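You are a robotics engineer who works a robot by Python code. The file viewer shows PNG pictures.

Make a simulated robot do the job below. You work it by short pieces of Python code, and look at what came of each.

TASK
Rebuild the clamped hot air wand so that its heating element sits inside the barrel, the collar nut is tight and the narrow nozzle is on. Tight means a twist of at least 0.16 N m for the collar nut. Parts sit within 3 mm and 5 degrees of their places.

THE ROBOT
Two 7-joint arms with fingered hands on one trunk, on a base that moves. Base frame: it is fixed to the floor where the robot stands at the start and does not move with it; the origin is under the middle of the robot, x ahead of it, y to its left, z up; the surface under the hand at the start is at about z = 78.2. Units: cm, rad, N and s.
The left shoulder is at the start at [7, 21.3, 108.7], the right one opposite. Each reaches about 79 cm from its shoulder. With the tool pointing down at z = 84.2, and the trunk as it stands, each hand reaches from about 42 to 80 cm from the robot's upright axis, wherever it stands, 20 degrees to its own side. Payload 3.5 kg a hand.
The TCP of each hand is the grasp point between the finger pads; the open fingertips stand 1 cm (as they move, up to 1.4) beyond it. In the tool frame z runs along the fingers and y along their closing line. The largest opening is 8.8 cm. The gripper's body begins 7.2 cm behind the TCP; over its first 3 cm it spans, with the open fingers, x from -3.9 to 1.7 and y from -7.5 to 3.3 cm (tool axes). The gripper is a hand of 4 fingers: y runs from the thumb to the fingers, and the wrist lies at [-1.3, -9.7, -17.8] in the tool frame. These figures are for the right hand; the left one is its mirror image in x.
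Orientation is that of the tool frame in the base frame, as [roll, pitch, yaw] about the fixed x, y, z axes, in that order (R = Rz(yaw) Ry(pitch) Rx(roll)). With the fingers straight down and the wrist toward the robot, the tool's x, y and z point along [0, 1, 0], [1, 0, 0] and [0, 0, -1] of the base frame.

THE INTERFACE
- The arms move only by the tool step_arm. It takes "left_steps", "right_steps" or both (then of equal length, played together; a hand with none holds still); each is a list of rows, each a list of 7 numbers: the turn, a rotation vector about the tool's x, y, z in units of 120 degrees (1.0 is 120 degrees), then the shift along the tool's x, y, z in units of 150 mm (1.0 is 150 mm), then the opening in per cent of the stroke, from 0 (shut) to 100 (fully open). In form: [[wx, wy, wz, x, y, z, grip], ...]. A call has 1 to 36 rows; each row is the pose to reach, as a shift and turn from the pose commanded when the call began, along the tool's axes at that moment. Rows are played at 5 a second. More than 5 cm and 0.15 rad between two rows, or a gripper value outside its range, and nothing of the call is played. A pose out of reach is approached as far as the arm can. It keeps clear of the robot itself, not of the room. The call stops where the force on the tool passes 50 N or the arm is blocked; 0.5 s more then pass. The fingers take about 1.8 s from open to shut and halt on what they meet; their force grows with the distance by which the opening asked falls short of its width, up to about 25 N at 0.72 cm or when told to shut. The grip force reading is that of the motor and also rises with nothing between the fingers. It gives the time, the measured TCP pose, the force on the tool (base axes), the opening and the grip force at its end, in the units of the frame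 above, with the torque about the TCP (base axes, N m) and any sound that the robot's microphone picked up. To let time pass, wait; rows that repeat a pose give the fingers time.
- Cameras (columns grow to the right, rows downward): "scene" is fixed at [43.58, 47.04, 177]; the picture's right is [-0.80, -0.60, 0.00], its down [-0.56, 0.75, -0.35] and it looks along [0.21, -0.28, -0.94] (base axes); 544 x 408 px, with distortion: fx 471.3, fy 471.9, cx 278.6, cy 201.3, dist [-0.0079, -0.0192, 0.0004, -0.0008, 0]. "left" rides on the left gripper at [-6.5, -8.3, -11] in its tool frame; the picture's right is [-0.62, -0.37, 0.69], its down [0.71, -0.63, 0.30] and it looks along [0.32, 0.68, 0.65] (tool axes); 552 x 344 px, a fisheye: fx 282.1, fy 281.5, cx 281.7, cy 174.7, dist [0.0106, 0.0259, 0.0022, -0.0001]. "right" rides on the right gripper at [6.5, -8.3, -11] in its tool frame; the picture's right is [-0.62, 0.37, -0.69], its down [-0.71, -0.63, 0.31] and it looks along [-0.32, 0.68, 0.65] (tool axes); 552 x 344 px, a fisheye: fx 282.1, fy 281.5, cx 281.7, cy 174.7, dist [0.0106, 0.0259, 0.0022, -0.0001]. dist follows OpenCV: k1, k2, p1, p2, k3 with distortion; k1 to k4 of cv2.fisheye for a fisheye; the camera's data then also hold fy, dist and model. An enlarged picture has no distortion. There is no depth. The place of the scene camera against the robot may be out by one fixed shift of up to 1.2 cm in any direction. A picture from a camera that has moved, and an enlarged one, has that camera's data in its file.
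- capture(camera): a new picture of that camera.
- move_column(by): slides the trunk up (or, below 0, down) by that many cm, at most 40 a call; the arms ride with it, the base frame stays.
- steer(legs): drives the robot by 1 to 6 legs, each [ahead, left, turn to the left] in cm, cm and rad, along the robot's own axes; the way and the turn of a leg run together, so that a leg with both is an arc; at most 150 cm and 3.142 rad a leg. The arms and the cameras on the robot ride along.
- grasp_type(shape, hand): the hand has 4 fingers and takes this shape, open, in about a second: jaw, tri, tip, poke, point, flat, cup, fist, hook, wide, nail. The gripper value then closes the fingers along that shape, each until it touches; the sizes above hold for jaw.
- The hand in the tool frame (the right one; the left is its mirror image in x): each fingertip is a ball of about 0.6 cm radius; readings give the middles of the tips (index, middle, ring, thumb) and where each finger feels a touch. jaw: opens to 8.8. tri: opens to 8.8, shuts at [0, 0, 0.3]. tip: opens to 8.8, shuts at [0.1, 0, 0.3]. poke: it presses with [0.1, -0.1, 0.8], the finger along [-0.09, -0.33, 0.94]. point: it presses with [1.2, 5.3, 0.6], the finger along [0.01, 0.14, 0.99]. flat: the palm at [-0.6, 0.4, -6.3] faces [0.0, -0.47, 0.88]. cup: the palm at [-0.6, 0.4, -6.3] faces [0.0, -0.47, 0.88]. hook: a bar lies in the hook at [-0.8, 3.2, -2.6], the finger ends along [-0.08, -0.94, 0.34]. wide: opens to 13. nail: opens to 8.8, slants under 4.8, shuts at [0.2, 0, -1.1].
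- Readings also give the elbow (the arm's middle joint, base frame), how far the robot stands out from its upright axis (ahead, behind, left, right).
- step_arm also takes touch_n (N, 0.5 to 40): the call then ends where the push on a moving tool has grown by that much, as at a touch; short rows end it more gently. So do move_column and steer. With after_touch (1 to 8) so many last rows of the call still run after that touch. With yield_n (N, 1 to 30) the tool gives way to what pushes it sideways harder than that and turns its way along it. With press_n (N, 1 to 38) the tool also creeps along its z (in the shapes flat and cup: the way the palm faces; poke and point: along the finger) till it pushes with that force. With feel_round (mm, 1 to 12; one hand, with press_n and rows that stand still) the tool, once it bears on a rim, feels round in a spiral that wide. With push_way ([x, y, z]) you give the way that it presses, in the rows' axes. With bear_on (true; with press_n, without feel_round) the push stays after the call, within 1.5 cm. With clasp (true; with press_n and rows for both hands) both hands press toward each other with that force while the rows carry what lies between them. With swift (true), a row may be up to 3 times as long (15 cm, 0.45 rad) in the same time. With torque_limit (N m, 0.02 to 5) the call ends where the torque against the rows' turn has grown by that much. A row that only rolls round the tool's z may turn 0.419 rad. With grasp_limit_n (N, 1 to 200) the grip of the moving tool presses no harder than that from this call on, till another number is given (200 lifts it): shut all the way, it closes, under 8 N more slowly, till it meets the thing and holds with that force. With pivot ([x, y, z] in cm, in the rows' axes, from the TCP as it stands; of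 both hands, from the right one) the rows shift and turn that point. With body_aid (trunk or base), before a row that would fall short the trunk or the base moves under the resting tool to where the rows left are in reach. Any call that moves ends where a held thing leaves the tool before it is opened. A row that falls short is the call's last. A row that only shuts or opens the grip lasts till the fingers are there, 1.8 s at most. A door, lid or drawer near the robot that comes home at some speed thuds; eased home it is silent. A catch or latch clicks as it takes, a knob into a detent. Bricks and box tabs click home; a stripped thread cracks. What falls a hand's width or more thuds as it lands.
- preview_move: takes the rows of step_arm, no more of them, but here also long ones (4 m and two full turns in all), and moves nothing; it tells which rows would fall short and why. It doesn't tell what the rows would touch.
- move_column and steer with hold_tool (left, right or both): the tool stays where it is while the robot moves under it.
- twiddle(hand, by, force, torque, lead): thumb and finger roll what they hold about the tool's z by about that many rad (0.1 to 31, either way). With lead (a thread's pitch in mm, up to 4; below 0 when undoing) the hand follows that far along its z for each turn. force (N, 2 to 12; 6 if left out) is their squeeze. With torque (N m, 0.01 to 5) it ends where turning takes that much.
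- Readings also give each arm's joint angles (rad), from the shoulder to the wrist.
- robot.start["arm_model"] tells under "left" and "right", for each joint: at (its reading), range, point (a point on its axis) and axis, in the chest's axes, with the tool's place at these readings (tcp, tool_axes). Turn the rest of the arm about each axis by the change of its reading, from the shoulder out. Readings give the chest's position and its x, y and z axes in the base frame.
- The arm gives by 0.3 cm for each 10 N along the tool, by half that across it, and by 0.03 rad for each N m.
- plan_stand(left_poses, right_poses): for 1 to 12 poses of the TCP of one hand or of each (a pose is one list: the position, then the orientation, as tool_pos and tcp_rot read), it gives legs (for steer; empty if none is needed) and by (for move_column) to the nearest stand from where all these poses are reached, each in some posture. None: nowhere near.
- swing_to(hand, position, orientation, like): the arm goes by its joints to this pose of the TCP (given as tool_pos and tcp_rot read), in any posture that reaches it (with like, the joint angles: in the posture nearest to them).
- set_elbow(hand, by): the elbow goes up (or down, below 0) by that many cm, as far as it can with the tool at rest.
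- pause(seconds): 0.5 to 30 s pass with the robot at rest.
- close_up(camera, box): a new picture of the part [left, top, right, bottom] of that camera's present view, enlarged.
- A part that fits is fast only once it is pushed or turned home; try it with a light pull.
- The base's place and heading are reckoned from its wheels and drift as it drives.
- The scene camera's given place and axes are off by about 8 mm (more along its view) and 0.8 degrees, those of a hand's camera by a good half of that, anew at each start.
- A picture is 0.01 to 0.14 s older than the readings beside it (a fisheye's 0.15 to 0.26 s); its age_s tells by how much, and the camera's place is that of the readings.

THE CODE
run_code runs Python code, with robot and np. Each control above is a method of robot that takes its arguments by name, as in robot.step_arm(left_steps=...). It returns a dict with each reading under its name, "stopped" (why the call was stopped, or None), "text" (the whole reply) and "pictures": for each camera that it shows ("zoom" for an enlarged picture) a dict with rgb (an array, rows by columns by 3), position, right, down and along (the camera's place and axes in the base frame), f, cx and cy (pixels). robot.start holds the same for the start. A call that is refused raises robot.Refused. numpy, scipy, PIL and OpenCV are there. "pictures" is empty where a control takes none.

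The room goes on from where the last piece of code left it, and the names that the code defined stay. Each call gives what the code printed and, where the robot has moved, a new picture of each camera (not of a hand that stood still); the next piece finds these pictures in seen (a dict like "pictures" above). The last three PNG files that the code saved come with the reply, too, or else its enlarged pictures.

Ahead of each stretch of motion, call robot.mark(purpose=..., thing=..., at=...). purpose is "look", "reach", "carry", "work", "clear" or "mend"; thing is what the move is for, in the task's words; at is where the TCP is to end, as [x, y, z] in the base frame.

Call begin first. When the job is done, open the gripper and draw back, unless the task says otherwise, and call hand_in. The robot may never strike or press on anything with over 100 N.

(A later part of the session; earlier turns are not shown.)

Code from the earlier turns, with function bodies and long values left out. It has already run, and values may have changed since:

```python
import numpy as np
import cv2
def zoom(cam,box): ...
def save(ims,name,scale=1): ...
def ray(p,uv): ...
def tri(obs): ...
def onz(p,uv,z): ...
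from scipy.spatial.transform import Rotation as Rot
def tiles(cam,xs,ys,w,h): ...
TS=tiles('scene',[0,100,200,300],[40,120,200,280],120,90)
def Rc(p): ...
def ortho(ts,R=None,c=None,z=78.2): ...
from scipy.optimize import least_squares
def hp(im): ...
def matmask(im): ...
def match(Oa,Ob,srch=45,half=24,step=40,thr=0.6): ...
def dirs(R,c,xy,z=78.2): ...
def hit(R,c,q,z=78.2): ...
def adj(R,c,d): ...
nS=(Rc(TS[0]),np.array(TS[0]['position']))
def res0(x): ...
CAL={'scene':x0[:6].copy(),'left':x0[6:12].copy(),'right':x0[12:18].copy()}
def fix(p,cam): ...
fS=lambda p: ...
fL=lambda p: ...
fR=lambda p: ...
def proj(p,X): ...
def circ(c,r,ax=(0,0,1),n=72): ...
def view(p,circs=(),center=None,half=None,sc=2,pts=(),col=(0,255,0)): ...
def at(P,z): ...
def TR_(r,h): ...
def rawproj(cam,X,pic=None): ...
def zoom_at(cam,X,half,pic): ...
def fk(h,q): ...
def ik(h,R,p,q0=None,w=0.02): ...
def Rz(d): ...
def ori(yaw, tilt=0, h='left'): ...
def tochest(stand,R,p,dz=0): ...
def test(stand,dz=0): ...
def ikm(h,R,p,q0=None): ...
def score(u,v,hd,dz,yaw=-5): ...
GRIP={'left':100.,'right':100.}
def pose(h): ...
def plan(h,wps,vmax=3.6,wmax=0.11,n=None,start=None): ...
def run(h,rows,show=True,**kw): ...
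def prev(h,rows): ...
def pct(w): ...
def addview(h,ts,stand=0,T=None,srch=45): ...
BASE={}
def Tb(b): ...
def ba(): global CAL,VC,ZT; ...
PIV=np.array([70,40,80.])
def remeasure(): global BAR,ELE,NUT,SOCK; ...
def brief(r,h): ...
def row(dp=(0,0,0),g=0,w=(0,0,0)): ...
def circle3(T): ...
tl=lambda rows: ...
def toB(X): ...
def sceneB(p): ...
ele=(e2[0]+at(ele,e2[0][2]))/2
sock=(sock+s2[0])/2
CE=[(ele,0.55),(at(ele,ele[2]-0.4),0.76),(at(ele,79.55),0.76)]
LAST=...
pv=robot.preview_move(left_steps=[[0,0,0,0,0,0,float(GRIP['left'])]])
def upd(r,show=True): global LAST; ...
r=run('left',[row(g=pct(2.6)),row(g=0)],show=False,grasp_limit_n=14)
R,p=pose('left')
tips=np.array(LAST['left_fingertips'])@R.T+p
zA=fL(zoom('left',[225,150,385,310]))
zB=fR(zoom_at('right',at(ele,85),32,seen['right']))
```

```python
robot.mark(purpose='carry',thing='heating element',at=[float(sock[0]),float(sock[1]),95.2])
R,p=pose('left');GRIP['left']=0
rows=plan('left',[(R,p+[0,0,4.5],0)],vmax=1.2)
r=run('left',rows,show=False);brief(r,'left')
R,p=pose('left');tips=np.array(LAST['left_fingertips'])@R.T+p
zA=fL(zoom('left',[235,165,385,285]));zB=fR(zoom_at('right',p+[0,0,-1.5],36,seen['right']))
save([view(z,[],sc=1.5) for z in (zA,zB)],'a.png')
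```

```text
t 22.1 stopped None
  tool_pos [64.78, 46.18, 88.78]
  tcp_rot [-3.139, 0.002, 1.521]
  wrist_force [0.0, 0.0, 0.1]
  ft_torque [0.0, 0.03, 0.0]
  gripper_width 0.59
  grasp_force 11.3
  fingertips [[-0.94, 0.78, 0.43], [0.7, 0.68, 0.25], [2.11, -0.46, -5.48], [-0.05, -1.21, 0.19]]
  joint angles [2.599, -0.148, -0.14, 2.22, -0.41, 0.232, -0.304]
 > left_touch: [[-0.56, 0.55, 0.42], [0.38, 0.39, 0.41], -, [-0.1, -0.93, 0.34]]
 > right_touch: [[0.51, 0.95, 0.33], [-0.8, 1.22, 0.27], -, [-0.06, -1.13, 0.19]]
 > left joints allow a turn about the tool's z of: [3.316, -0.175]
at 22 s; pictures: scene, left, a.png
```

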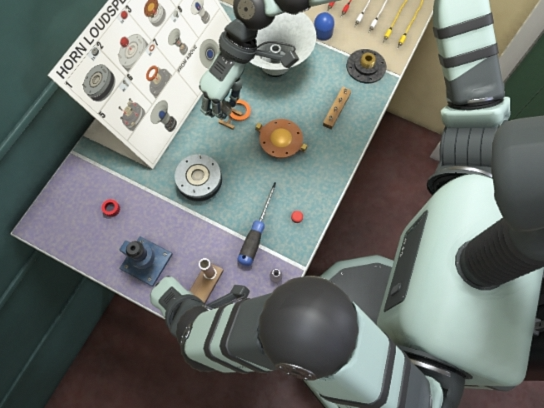

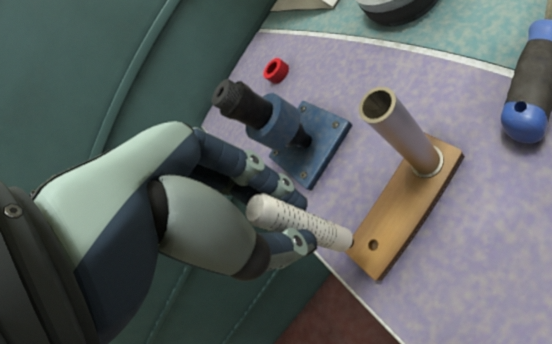

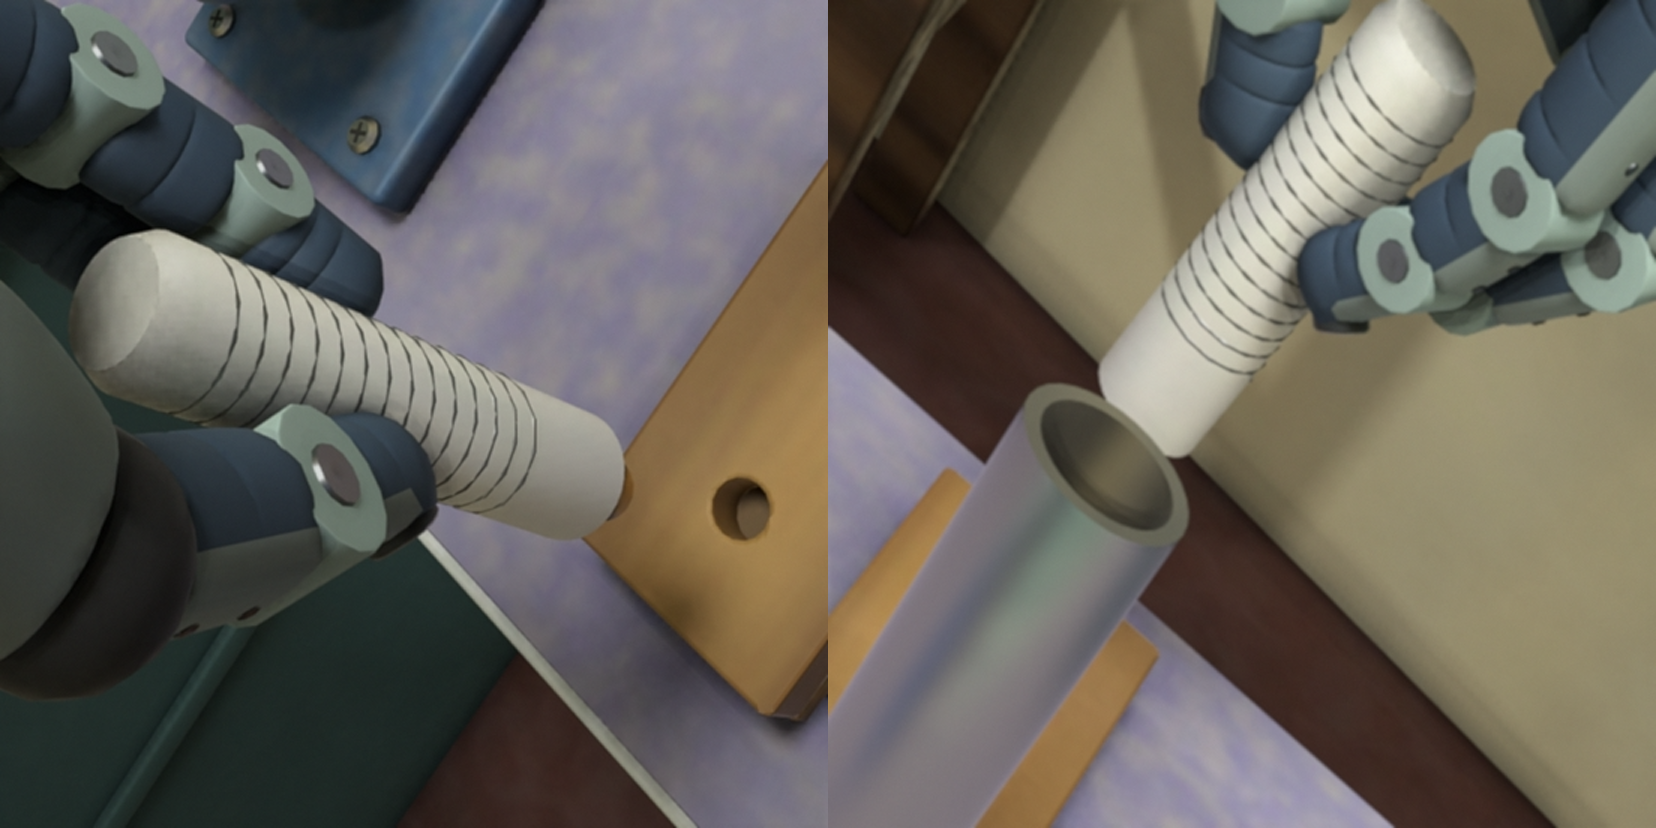

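```python
from scipy.ndimage import map_coordinates
def rays(p,uv):
    uv=np.atleast_2d(uv);d=np.c_[(uv[:,0]-p['cx'])/p['f'],(uv[:,1]-p['cy'])/p['f'],np.ones(len(uv))]@np.stack([p['right'],p['down'],p['along']]);return d/np.linalg.norm(d,axis=1,keepdims=True)
def sil(p,c,a,r,ss):
    o=p['position'];w=(o-c)-a*((o-c)@a);D=np.linalg.norm(w);e=w/D;n=np.cross(a,e);k=r/D
    return [c+np.outer(ss,a)+r*(k*e+s*np.sqrt(1-k*k)*n) for s in (1,-1)]
def edgefind(p,uv,nrm,w):
    im=cv2.GaussianBlur(p['rgb'].astype(np.float32),(0,0),1.0);t=np.arange(-w,w+.01,0.25);out=[];H,W=im.shape[:2]
    for u,n in zip(uv,nrm):
        if not(w+3<u[0]<W-w-3 and w+3<u[1]<H-w-3): continue
        tg=np.array([-n[1],n[0]]);v=0
        for k in (-2,-1,0,1,2):
            q=u+np.outer(t,n)+k*tg;v=v+np.stack([map_coordinates(im[...,c],[q[:,1],q[:,0]],order=1) for c in range(3)],1)/5
        g=np.linalg.norm(np.gradient(v,axis=0),axis=1)*4;i=g.argmax()
        if 2<i<len(t)-3 and g[i]>2.0: out.append(u+t[i]*n)
    return np.array(out).reshape(-1,2)
def axis_from(pts,c,a,r,free_r=False,prior=None):
    e1=np.cross(a,[0,1,0.]);e1/=np.linalg.norm(e1);e2=np.cross(a,e1)
    def un(x):
        aa=a+x[2]*e1+x[3]*e2;return c+x[0]*e1+x[1]*e2,aa/np.linalg.norm(aa),r+x[4]
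    def f(x):
        cc,aa,rr=un(x);o=[]
        for p,uv in pts:
            if len(uv)==0: continue
            n=np.cross(rays(p,uv),aa);n/=np.linalg.norm(n,axis=1,keepdims=True);o.append(np.abs(n@(p['position']-cc))-rr)
        return np.r_[np.concatenate(o),x[4]*(1e-3 if free_r else 10),x[:4]*(1e-3 if prior is None else np.array(prior))]
    s=least_squares(f,np.zeros(5),loss='cauchy',f_scale=0.012);return un(s.x)+(np.median(np.abs(s.fun)),)
def fitcyl(pics,c,a,r,rngs,ws=(14,6,3),free_r=False,prior=None):
    c=np.array(c,float);a=np.array(a,float);a/=np.linalg.norm(a)
    for w in ws:
        pts=[]
        for p,rg in zip(pics,rngs):
            L=[]
            for X in sil(p,c,a,r,np.linspace(rg[0],rg[1],45)):
                uv=proj(p,X);t=uv[-1]-uv[0];t/=np.linalg.norm(t);L.append(edgefind(p,uv,np.tile([-t[1],t[0]],(len(uv),1)),w))
            pts.append((p,np.concatenate(L)))
        c,a,r,e=axis_from(pts,c,a,r,free_r,prior)
    return c,a,r,e,pts
def showcyl(p,c,a,r,rg,pts=None,circs=(),sc=1.5,marks=()):
    im=view(p,circs,sc=sc,pts=marks)
    for X in sil(p,c,a,r,np.linspace(rg[0],rg[1],30)):
        for u in proj(p,X): cv2.circle(im,tuple(int(round(k)) for k in (u+.5)*sc-.5),1,(0,255,0),-1)
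    if pts is not None:
        for u in pts: cv2.circle(im,tuple(int(round(k)) for k in (u+.5)*sc-.5),1,(255,0,0),-1)
    return im
pts=[(zA,np.array([(200,245),(400,328),(590,408),(150,407),(480,513),(555,538)])/1.5),(zB,(np.array([(1345,45),(1200,238),(1105,362),(1440,152),(1290,332),(1195,446)])-[828,0])/1.5)]
c,a,rr,e=axis_from(pts,p.copy(),np.array([0,0,1.]),0.75,True);print(R.T@(c-p),a,rr,e)
c,a,rr,e,pts=fitcyl([zA,zB],c,a,rr,[(-4.4,2.2)]*2,ws=(6,3),free_r=True);print(R.T@(c-p),np.degrees(a[:2]),rr,e)
cs=[(c-4.7*a,rr,a),(c+2.8*a,0.55,a),(c-5.7*a,0.38,a)]
save([showcyl(z,c,a,rr,(-4.7,2.4),q[1],cs) for z,q in zip((zA,zB),pts)],'a.png')
```

```text
[-0.04  0.2  -0.  ] [ 0.06 -0.02  1.  ] 0.7836890168302889 0.005881185855744375
[-0.03  0.18 -0.  ] [ 4.03 -1.29] 0.7871415874212554 0.00553826892626863
at 22 s; pictures: a.png
```

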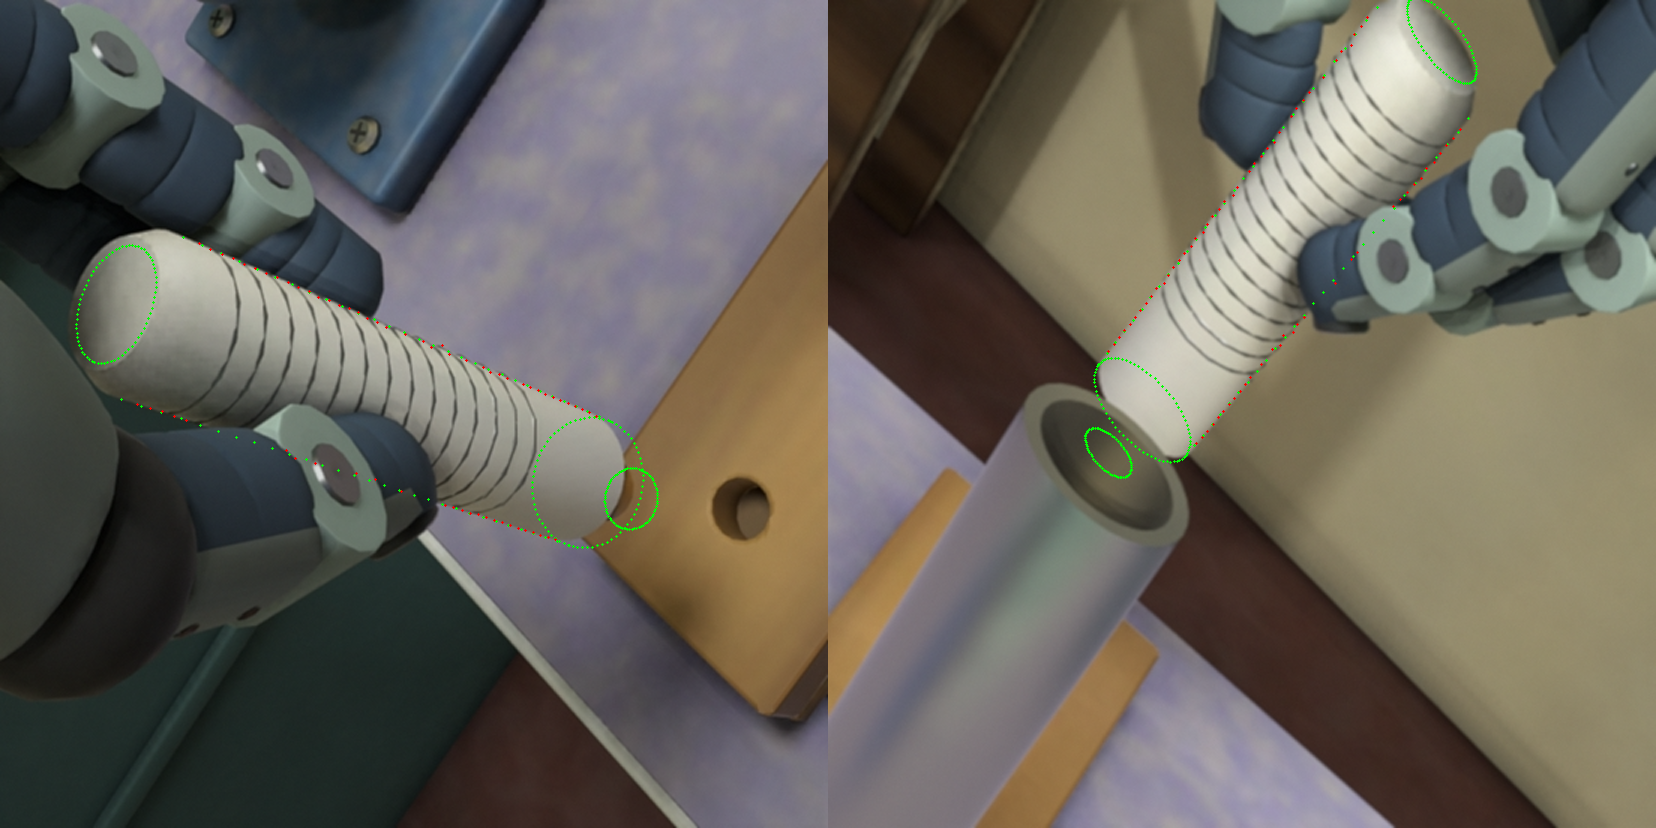

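```python
def align(a,b=(0,0,1.)):
    b=np.array(b,float);v=np.cross(a,b);s=np.linalg.norm(v);return Rot.from_rotvec(v/max(s,1e-12)*np.arctan2(s,a@b)).as_matrix()
aT=R.T@a;cT=R.T@(c-p);tipT=cT-5.6*aT   # pin tip in tool frame
R1=align(a)@R
p1=at(sock,sock[2]+0.9)-R1@tipT;print(p1)
rows=plan('left',[(R1,p+[1.5,0,5.0],0),(R1,p1+[-5,0.5,0.9],0),(R1,p1,0)],vmax=2.8)
print(len(rows));r=run('left',rows,show=False);brief(r,'left')
def look_ele():
    global R,p,zA,zB,c,a
    R,p=pose('left')
    zA=fL(zoom('left',[240,175,390,285]));zB=fR(zoom_at('right',(p+sock)/2+[0,0,0.5],48,seen['right']))
    c,a,rr,e,pts=fitcyl([zA,zB],p+R@cT,R@aT,0.78,[(-4.3,2.2)]*2,ws=(10,5,3),free_r=True);print('in tool',R.T@(c-p),'tilt',np.degrees(a[:2]),rr,e,'tip',c-5.6*a,'sock',sock)
    cs=[(c-4.6*a,rr,a),(c+2.8*a,0.55,a),(c-5.6*a,0.38,a),(sock,0.5),(sock,1.22)]
    save([showcyl(z,c,a,rr,(-4.7,2.4),q[1],cs) for z,q in zip((zA,zB),pts)],'a.png')
look_ele()
```

```text
[78.02 44.71 96.97]
10
t 24.5 stopped None
  tool_pos [78.26, 44.54, 97.09]
  tcp_rot [3.068, 0.018, 1.519]
  wrist_force [0.0, -0.5, 0.4]
  ft_torque [-0.02, 0.01, -0.02]
  gripper_width 0.63
  grasp_force 14.3
  fingertips [[-0.72, 0.94, 0.37], [0.81, 0.77, 0.28], [2.16, -0.25, -5.47], [-0.05, -1.21, 0.19]]
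  joint angles [2.553, -0.182, -0.056, 1.702, -0.353, -0.112, -0.052]
 > left_touch: [[-0.53, 0.57, 0.44], [0.47, 0.39, 0.43], -, [-0.08, -0.94, 0.27]]
 > right_touch: [[0.51, 0.98, 0.31], [-0.74, 1.32, 0.31], -, [-0.07, -1.12, 0.19]]
 > left joints allow a turn about the tool's z of: [1.396, -0.175]
in tool [-0.06  0.07 -0.01] tilt [3.03 1.16] 0.7733488063204563 0.010668141522620522 tip [78.03 44.36 91.51] sock [78.2  44.67 90.48]
at 24 s; pictures: scene, left, a.png
```

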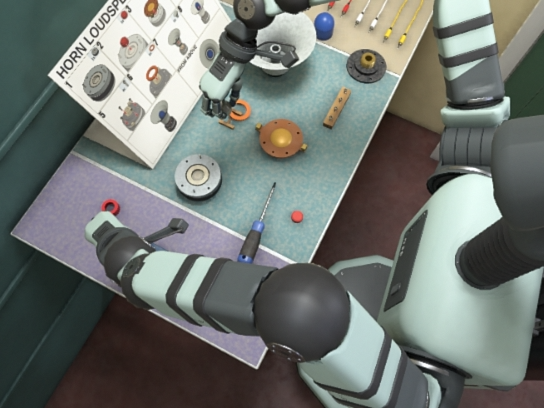

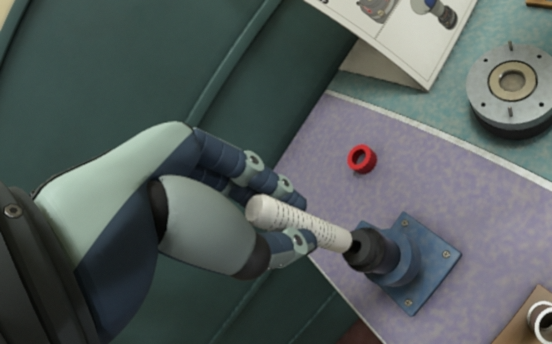

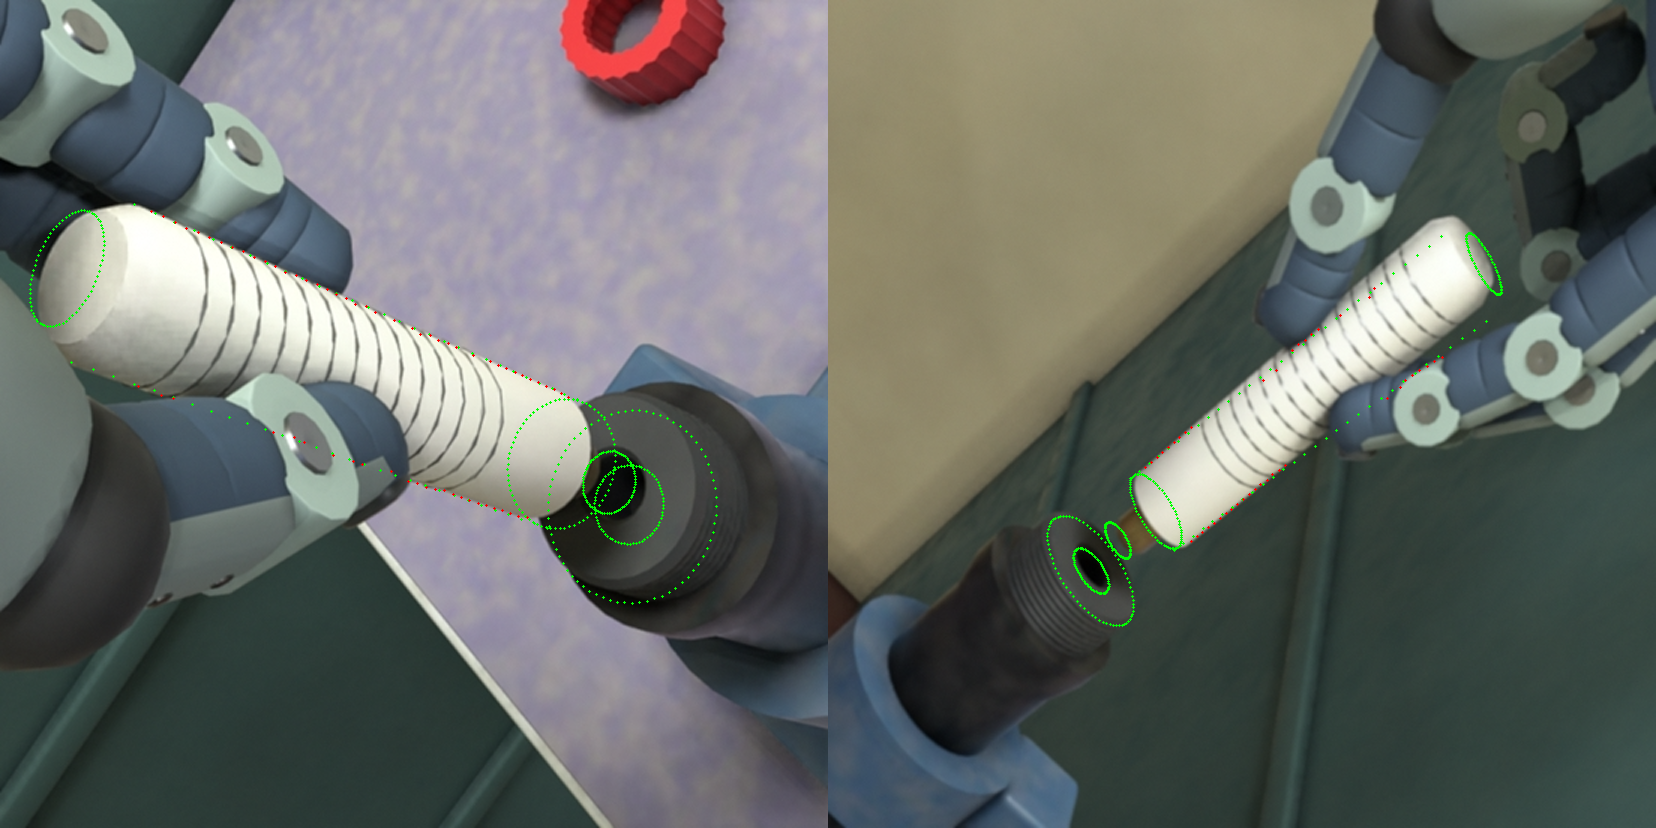

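```python
def register(h,ts,srch=30):
    """true pose of a hand camera in the base frame of stand 1, from the mat texture; returns a corrector for pictures"""
    Rb,t=Tb(BASE[1]);nom=(Rc(ts[0]),np.array(ts[0]['position'],float));R0,c0=adj(*nom,CAL[h]);cur=(Rb@R0,Rb@(c0-PIV)+PIV+t)
    S=adj(*nS,CAL['scene'])
    global OA
    if OA is None: OA=ortho(TS,*S,z=ZT)
    m=match(OA,ortho(ts,*cur,z=ZT),srch=srch,step=20,half=20);q=dirs(*cur,m[:,2:4],ZT)
    s=least_squares(lambda d:np.r_[((hit(*adj(*cur,d),q,ZT)-m[:,:2])/0.015).ravel(),d[:3]/0.005,d[3:]/0.3],np.zeros(6),loss='soft_l1',x_scale='jac');d=s.x
    print(h,'matches',len(m),'correction deg',np.degrees(d[:3]),'cm(base)',R0@d[3:],'res mm',round(np.median(np.abs(s.fun))*0.15,3))
    def g(p):
        q=fix(p,h);R,c=adj(Rc(q),q['position'],d);q.update(right=R[:,0],down=R[:,1],along=R[:,2],position=c);return q
    return g
OA=None
gL=register('left',tiles('left',[300,400],[20,120,220],105,105))
gR=register('right',tiles('right',[10,110,210],[0,100],105,105)+tiles('right',[90],[200],130,130))
zA=gL(zoom('left',[240,175,390,285]));zB=gR(zoom_at('right',(p+sock)/2+[0,0,0.5],48,seen['right']))
zA2=gL(zoom('left',[325,215,385,275]));zB2=gR(zoom_at('right',sock+[0,0,1],20,seen['right']))
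cs=[(sock,0.5),(sock,1.22),(sock-[0,0,1.2],1.7)]
save([view(z,cs,sc=1.5) for z in (zA2,zB2)],'a.png')
```

```text
left matches 53 correction deg [-0.1   0.16 -0.01] cm(base) [-0.35 -0.03  0.15] res mm 0.049
right matches 204 correction deg [-0.06 -0.05 -0.  ] cm(base) [ 0.05  0.01 -0.04] res mm 0.038
at 24 s; pictures: a.png
```

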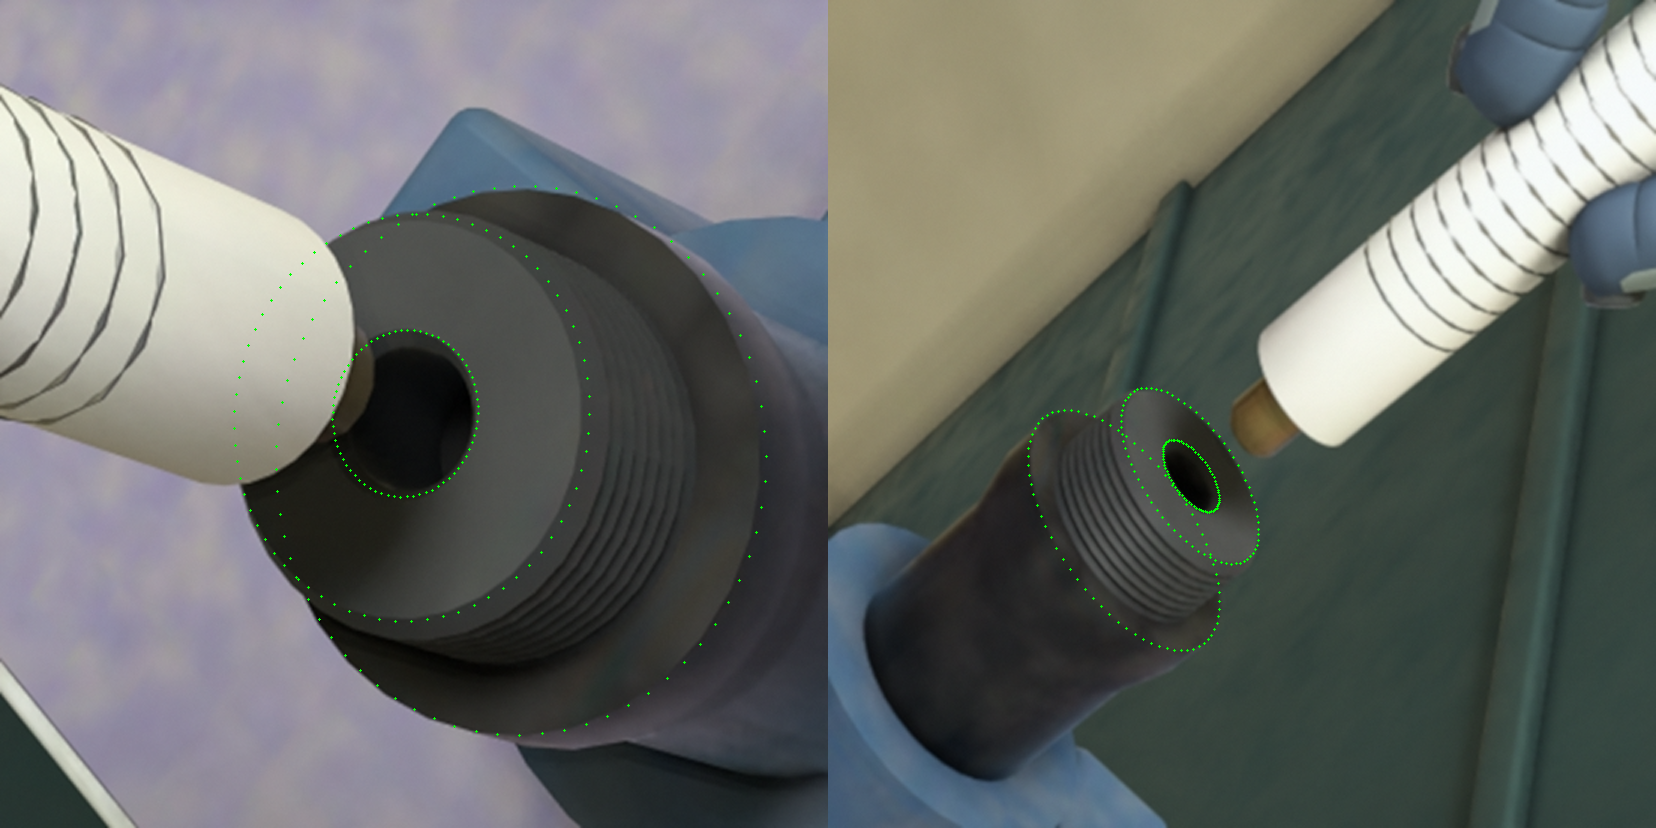

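```python
ptm=[(zA,np.array([(200,236),(400,322),(560,393),(110,378),(430,487),(520,516)])/1.5),(zB,(np.array([(1425,228),(1250,374),(1140,470),(1485,305),(1290,460),(1195,537)])-[828,0])/1.5)]
c,a,rr,e=axis_from(ptm,p.copy(),np.array([0,0,1.]),0.78,True);print(c,np.degrees(a[:2]),rr,e)
c,a,rr,e,pts=fitcyl([zA,zB,zA2,zB2],c,a,rr,[(-4.0,2.2)]*4,ws=(5,3),free_r=True);print(c,np.degrees(a[:2]),rr,e)
cs=[(c-4.45*a,rr,a),(c+2.9*a,0.55,a),(c-5.3*a,0.38,a),(sock,0.5)]
save([showcyl(z,c,a,rr,(-4.4,2.4),q[1],cs) for z,q in zip((zA,zB),pts)],'a.png')
save([showcyl(z,c,a,rr,(-4.4,2.4),q[1],cs) for z,q in zip((zA2,zB2),pts[2:])],'b.png')
print('tip-sock',c-5.3*a-sock)
```

```text
[78.27 44.65 97.09] [0.6  0.01] 0.8007405432492838 0.0029499481438890474
[78.24 44.62 97.09] [-0.05 -0.5 ] 0.8023509738902058 0.005425097717425054
tip-sock [ 0.04 -0.    1.31]
at 24 s; pictures: a.png, b.png
```

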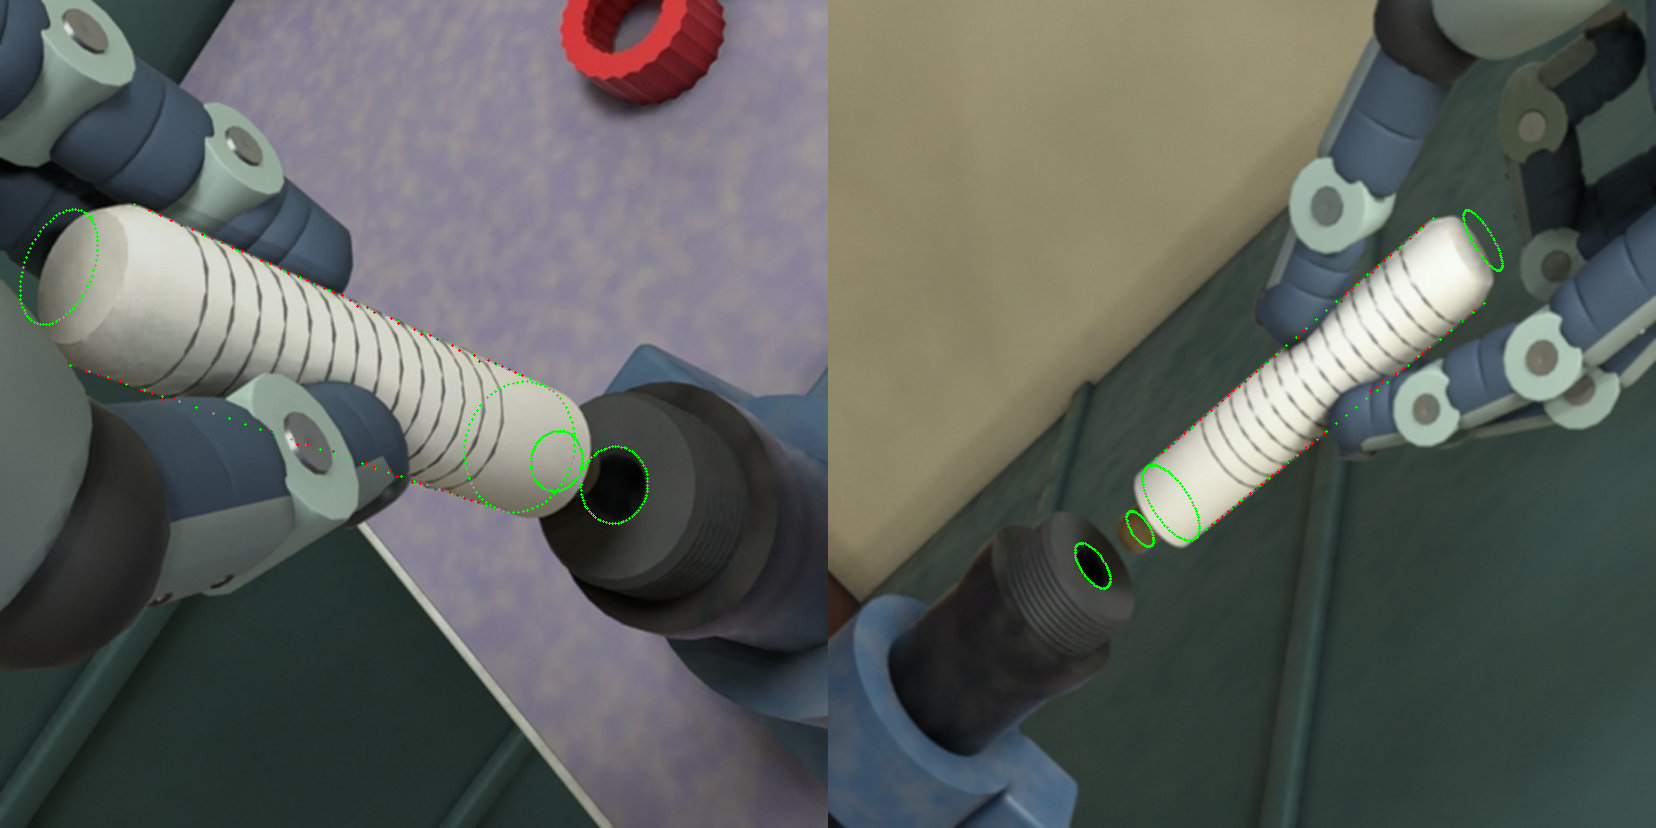

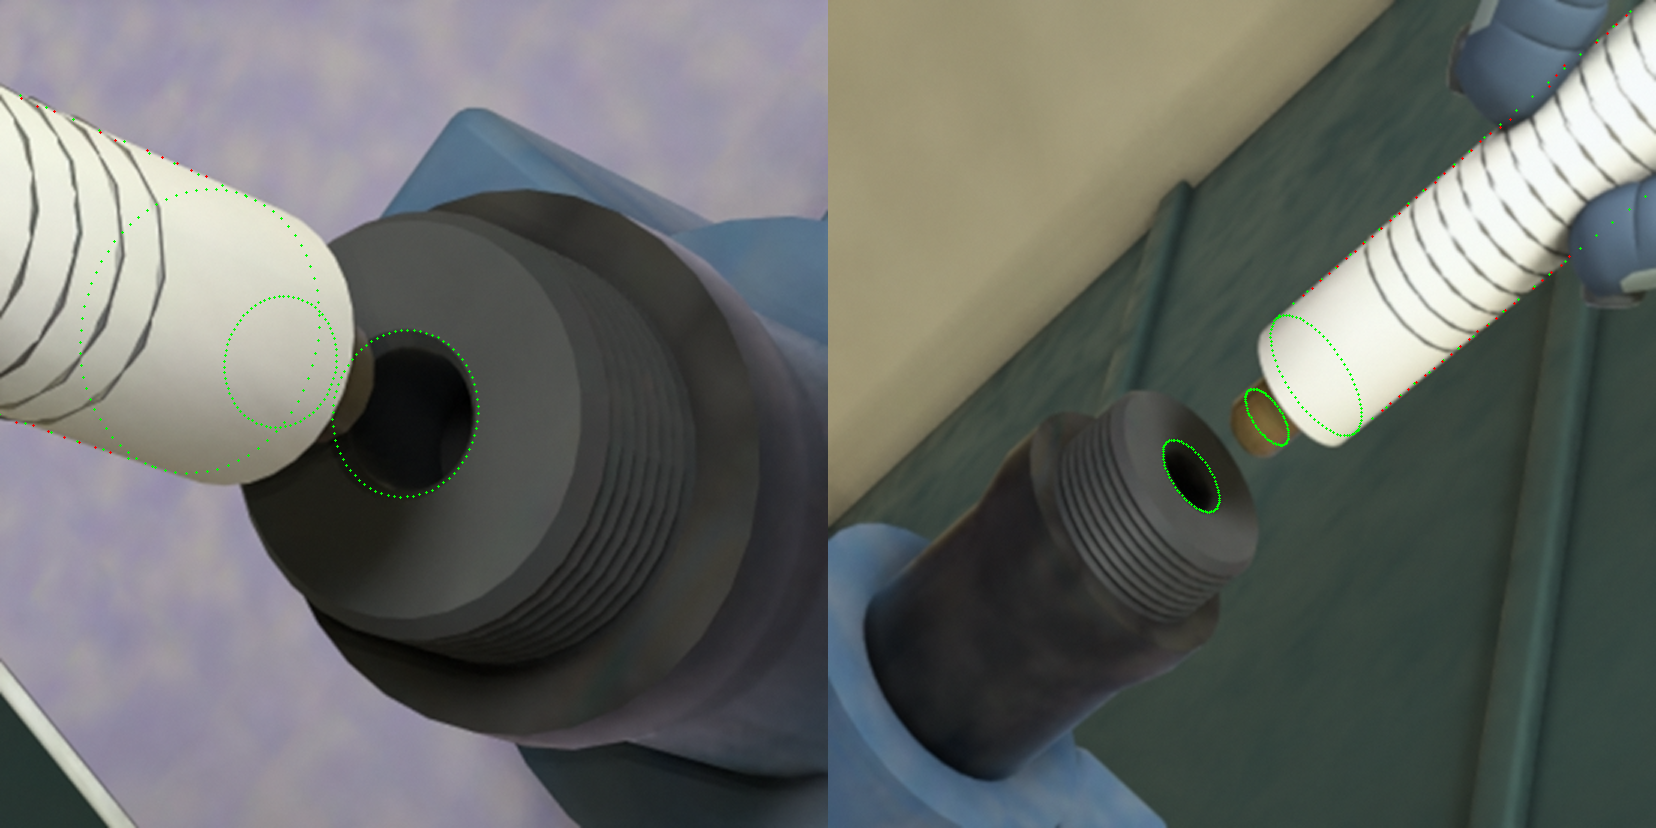

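```python
robot.mark(purpose='work',thing='heating element',at=[78.0,44.7,95.1])
def wrow(h,dw,g): 
    R,_=pose(h);return row(R.T@np.array(dw,float),g)
rows=[wrow('left',[-0.03,0,-d],0) for d in np.r_[0.4,0.7,np.arange(0.9,2.35,0.18)]]
r=run('left',rows,show=False,touch_n=6);brief(r,'left')
zB2=gR(zoom_at('right',sock+[0,0,2],28,seen['right']));zA2=fL(zoom('left',[305,205,385,285]))
save([view(zA2,[],sc=1.5),view(zB2,[(sock,0.8),(sock,1.22)],sc=1.5)],'a.png')
```

```text
t 26.5 stopped stopped in row 8 (left hand): the force on the tool changed by as much as was asked; the commanded pose now lies on the row's line, as far along as the tool got
  tool_pos [78.02, 44.43, 96.11]
  tcp_rot [3.07, 0.018, 1.519]
  wrist_force [-0.7, -0.1, 2.6]
  ft_torque [0.04, 0.01, 0.02]
  gripper_width 0.48
  grasp_force 14.5
  fingertips [[-0.49, 0.94, 0.37], [0.81, 0.77, 0.28], [2.16, -0.25, -5.47], [0.05, -1.3, 0.29]]
  joint angles [2.536, -0.185, -0.052, 1.71, -0.347, -0.087, -0.058]
 > left_touch: [[-0.44, 0.54, 0.46], [0.3, 0.38, 0.57], -, [-0.03, -0.92, 0.36]]
 > right_touch: [[0.53, 0.98, 0.27], [-0.8, 1.29, 0.33], -, [-0.08, -1.15, 0.17]]
 > left joints allow a turn about the tool's z of: [1.396, -0.175]
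 > stopped in row 8 (left hand): the force on the tool changed by as much as was asked; the commanded pose now lies on the row's line, as far along as the tool got
at 27 s; pictures: scene, left, a.png
```

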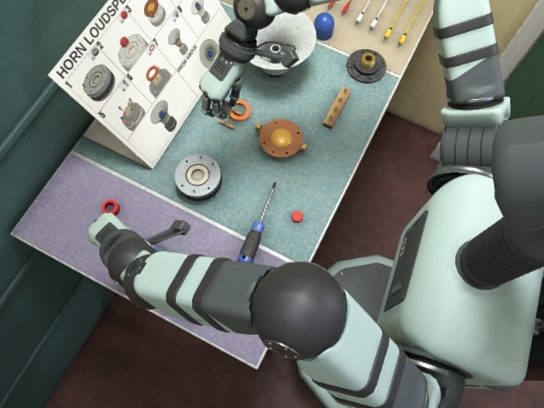

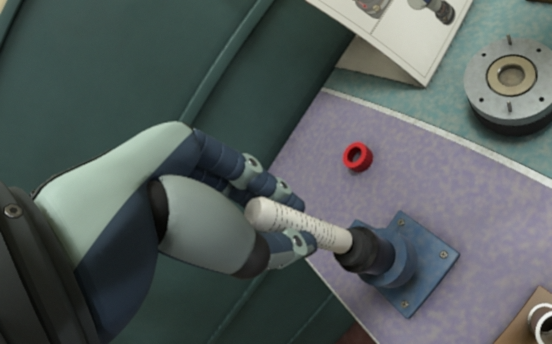

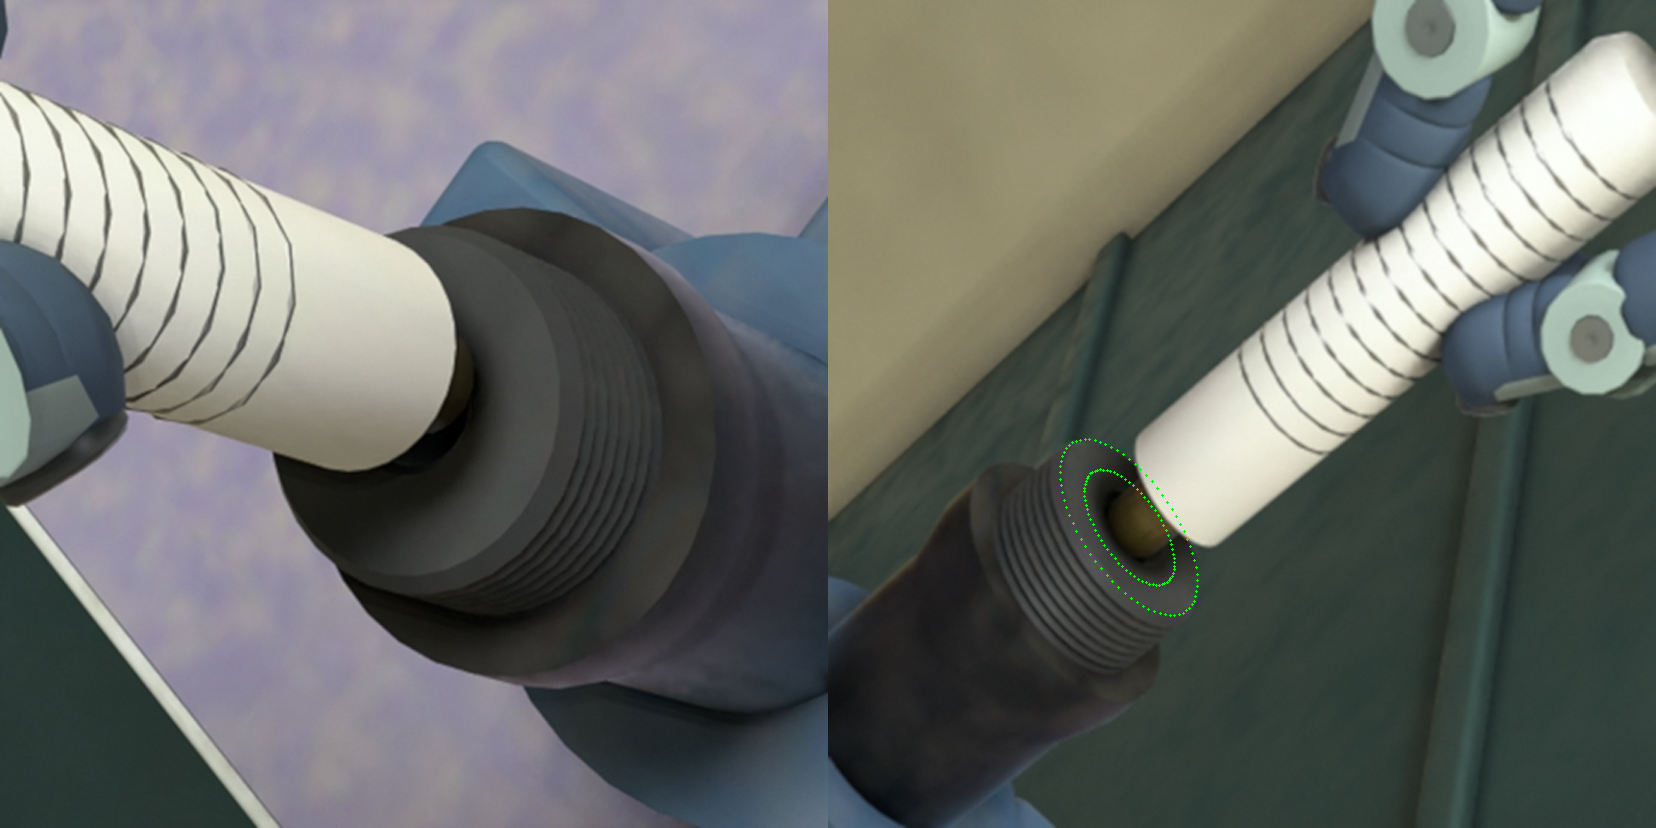

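```python
def regL(): return register('left',tiles('left',[300,400],[20,120,220],105,105))
gL=regL();R,p=pose('left')
zA=gL(zoom('left',[240,175,390,285]));zA2=gL(zoom('left',[305,205,385,285]));zB=gR(zoom_at('right',(p+sock)/2+[0,0,0.5],44,seen['right']))
c0=c.copy()
c,a,rr,e,pts=fitcyl([zA,zB,zA2,zB2],c0-[0,0.1,1.0],a,0.8,[(-4.0,2.2)]*4,ws=(8,5,3),free_r=True);print(c,np.degrees(a[:2]),rr,e)
cs=[(c-4.75*a,rr,a),(c-5.6*a,0.36,a),(sock,0.5),(sock,1.2)]
save([showcyl(z,c,a,rr,(-4.4,2.4),q[1],cs) for z,q in zip((zA2,zB2),pts[2:])],'b.png')
print('tip-sock',c-5.6*a-sock)
```

```text
left matches 52 correction deg [0.11 0.08 0.03] cm(base) [-0.12 -0.06  0.03] res mm 0.05
[78.2  44.55 96.09] [0.06 0.82] 0.799584278385983 0.00474097512312055
tip-sock [-0.01 -0.2   0.01]
at 27 s; pictures: b.png
```

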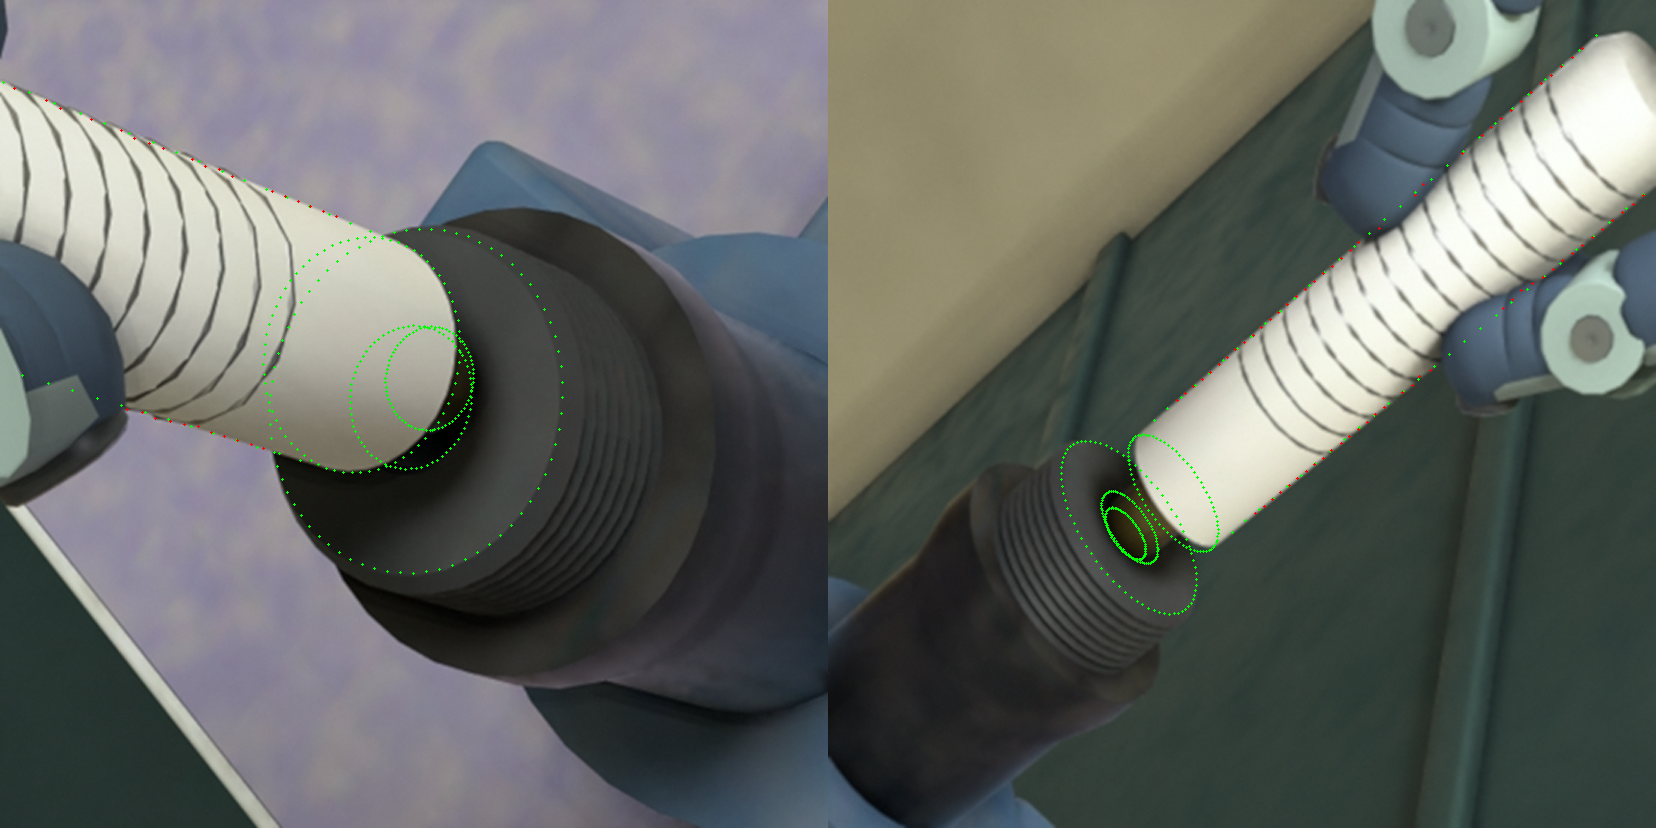

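```python
rows=[wrow('left',d,0) for d in [[0,0.08,0.14],[0,0.19,0.14],[0,0.2,0.05]]+[[0,0.2,-z] for z in np.arange(0.12,1.35,0.15)]]
r=run('left',rows,show=False,touch_n=6);brief(r,'left')
zB2=gR(zoom_at('right',sock+[0,0,2],28,seen['right']));zA2=fL(zoom('left',[305,205,385,285]))
save([view(zA2,[],sc=1.5),view(zB2,[(sock,0.8),(sock,1.22)],sc=1.5)],'a.png')
```

```text
t 29.7 stopped stopped in row 12 (left hand): the force on the tool changed by as much as was asked; the commanded pose now lies on the row's line, as far along as the tool got
  tool_pos [78.04, 44.73, 94.93]
  tcp_rot [3.069, 0.019, 1.517]
  wrist_force [-1.2, -1.2, 2.9]
  ft_torque [0.0, 0.0, -0.03]
  gripper_width 0.63
  grasp_force 13.8
  fingertips [[-0.55, 0.86, 0.37], [0.81, 0.77, 0.28], [2.16, -0.25, -5.47], [0.07, -1.33, 0.35]]
  joint angles [2.51, -0.182, -0.056, 1.709, -0.346, -0.066, -0.068]
 > left_touch: [[-0.42, 0.6, 0.29], [0.49, 0.37, 0.34], -, [0.02, -0.93, 0.33]]
 > right_touch: [[0.52, 0.97, 0.28], [-0.65, 1.32, 0.33], -, [-0.17, -1.19, 0.22]]
 > left joints allow a turn about the tool's z of: [1.396, -0.349]
 > heard: snap
 > stopped in row 12 (left hand): the force on the tool changed by as much as was asked; the commanded pose now lies on the row's line, as far along as the tool got
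at 30 s; pictures: scene, left, a.png
```

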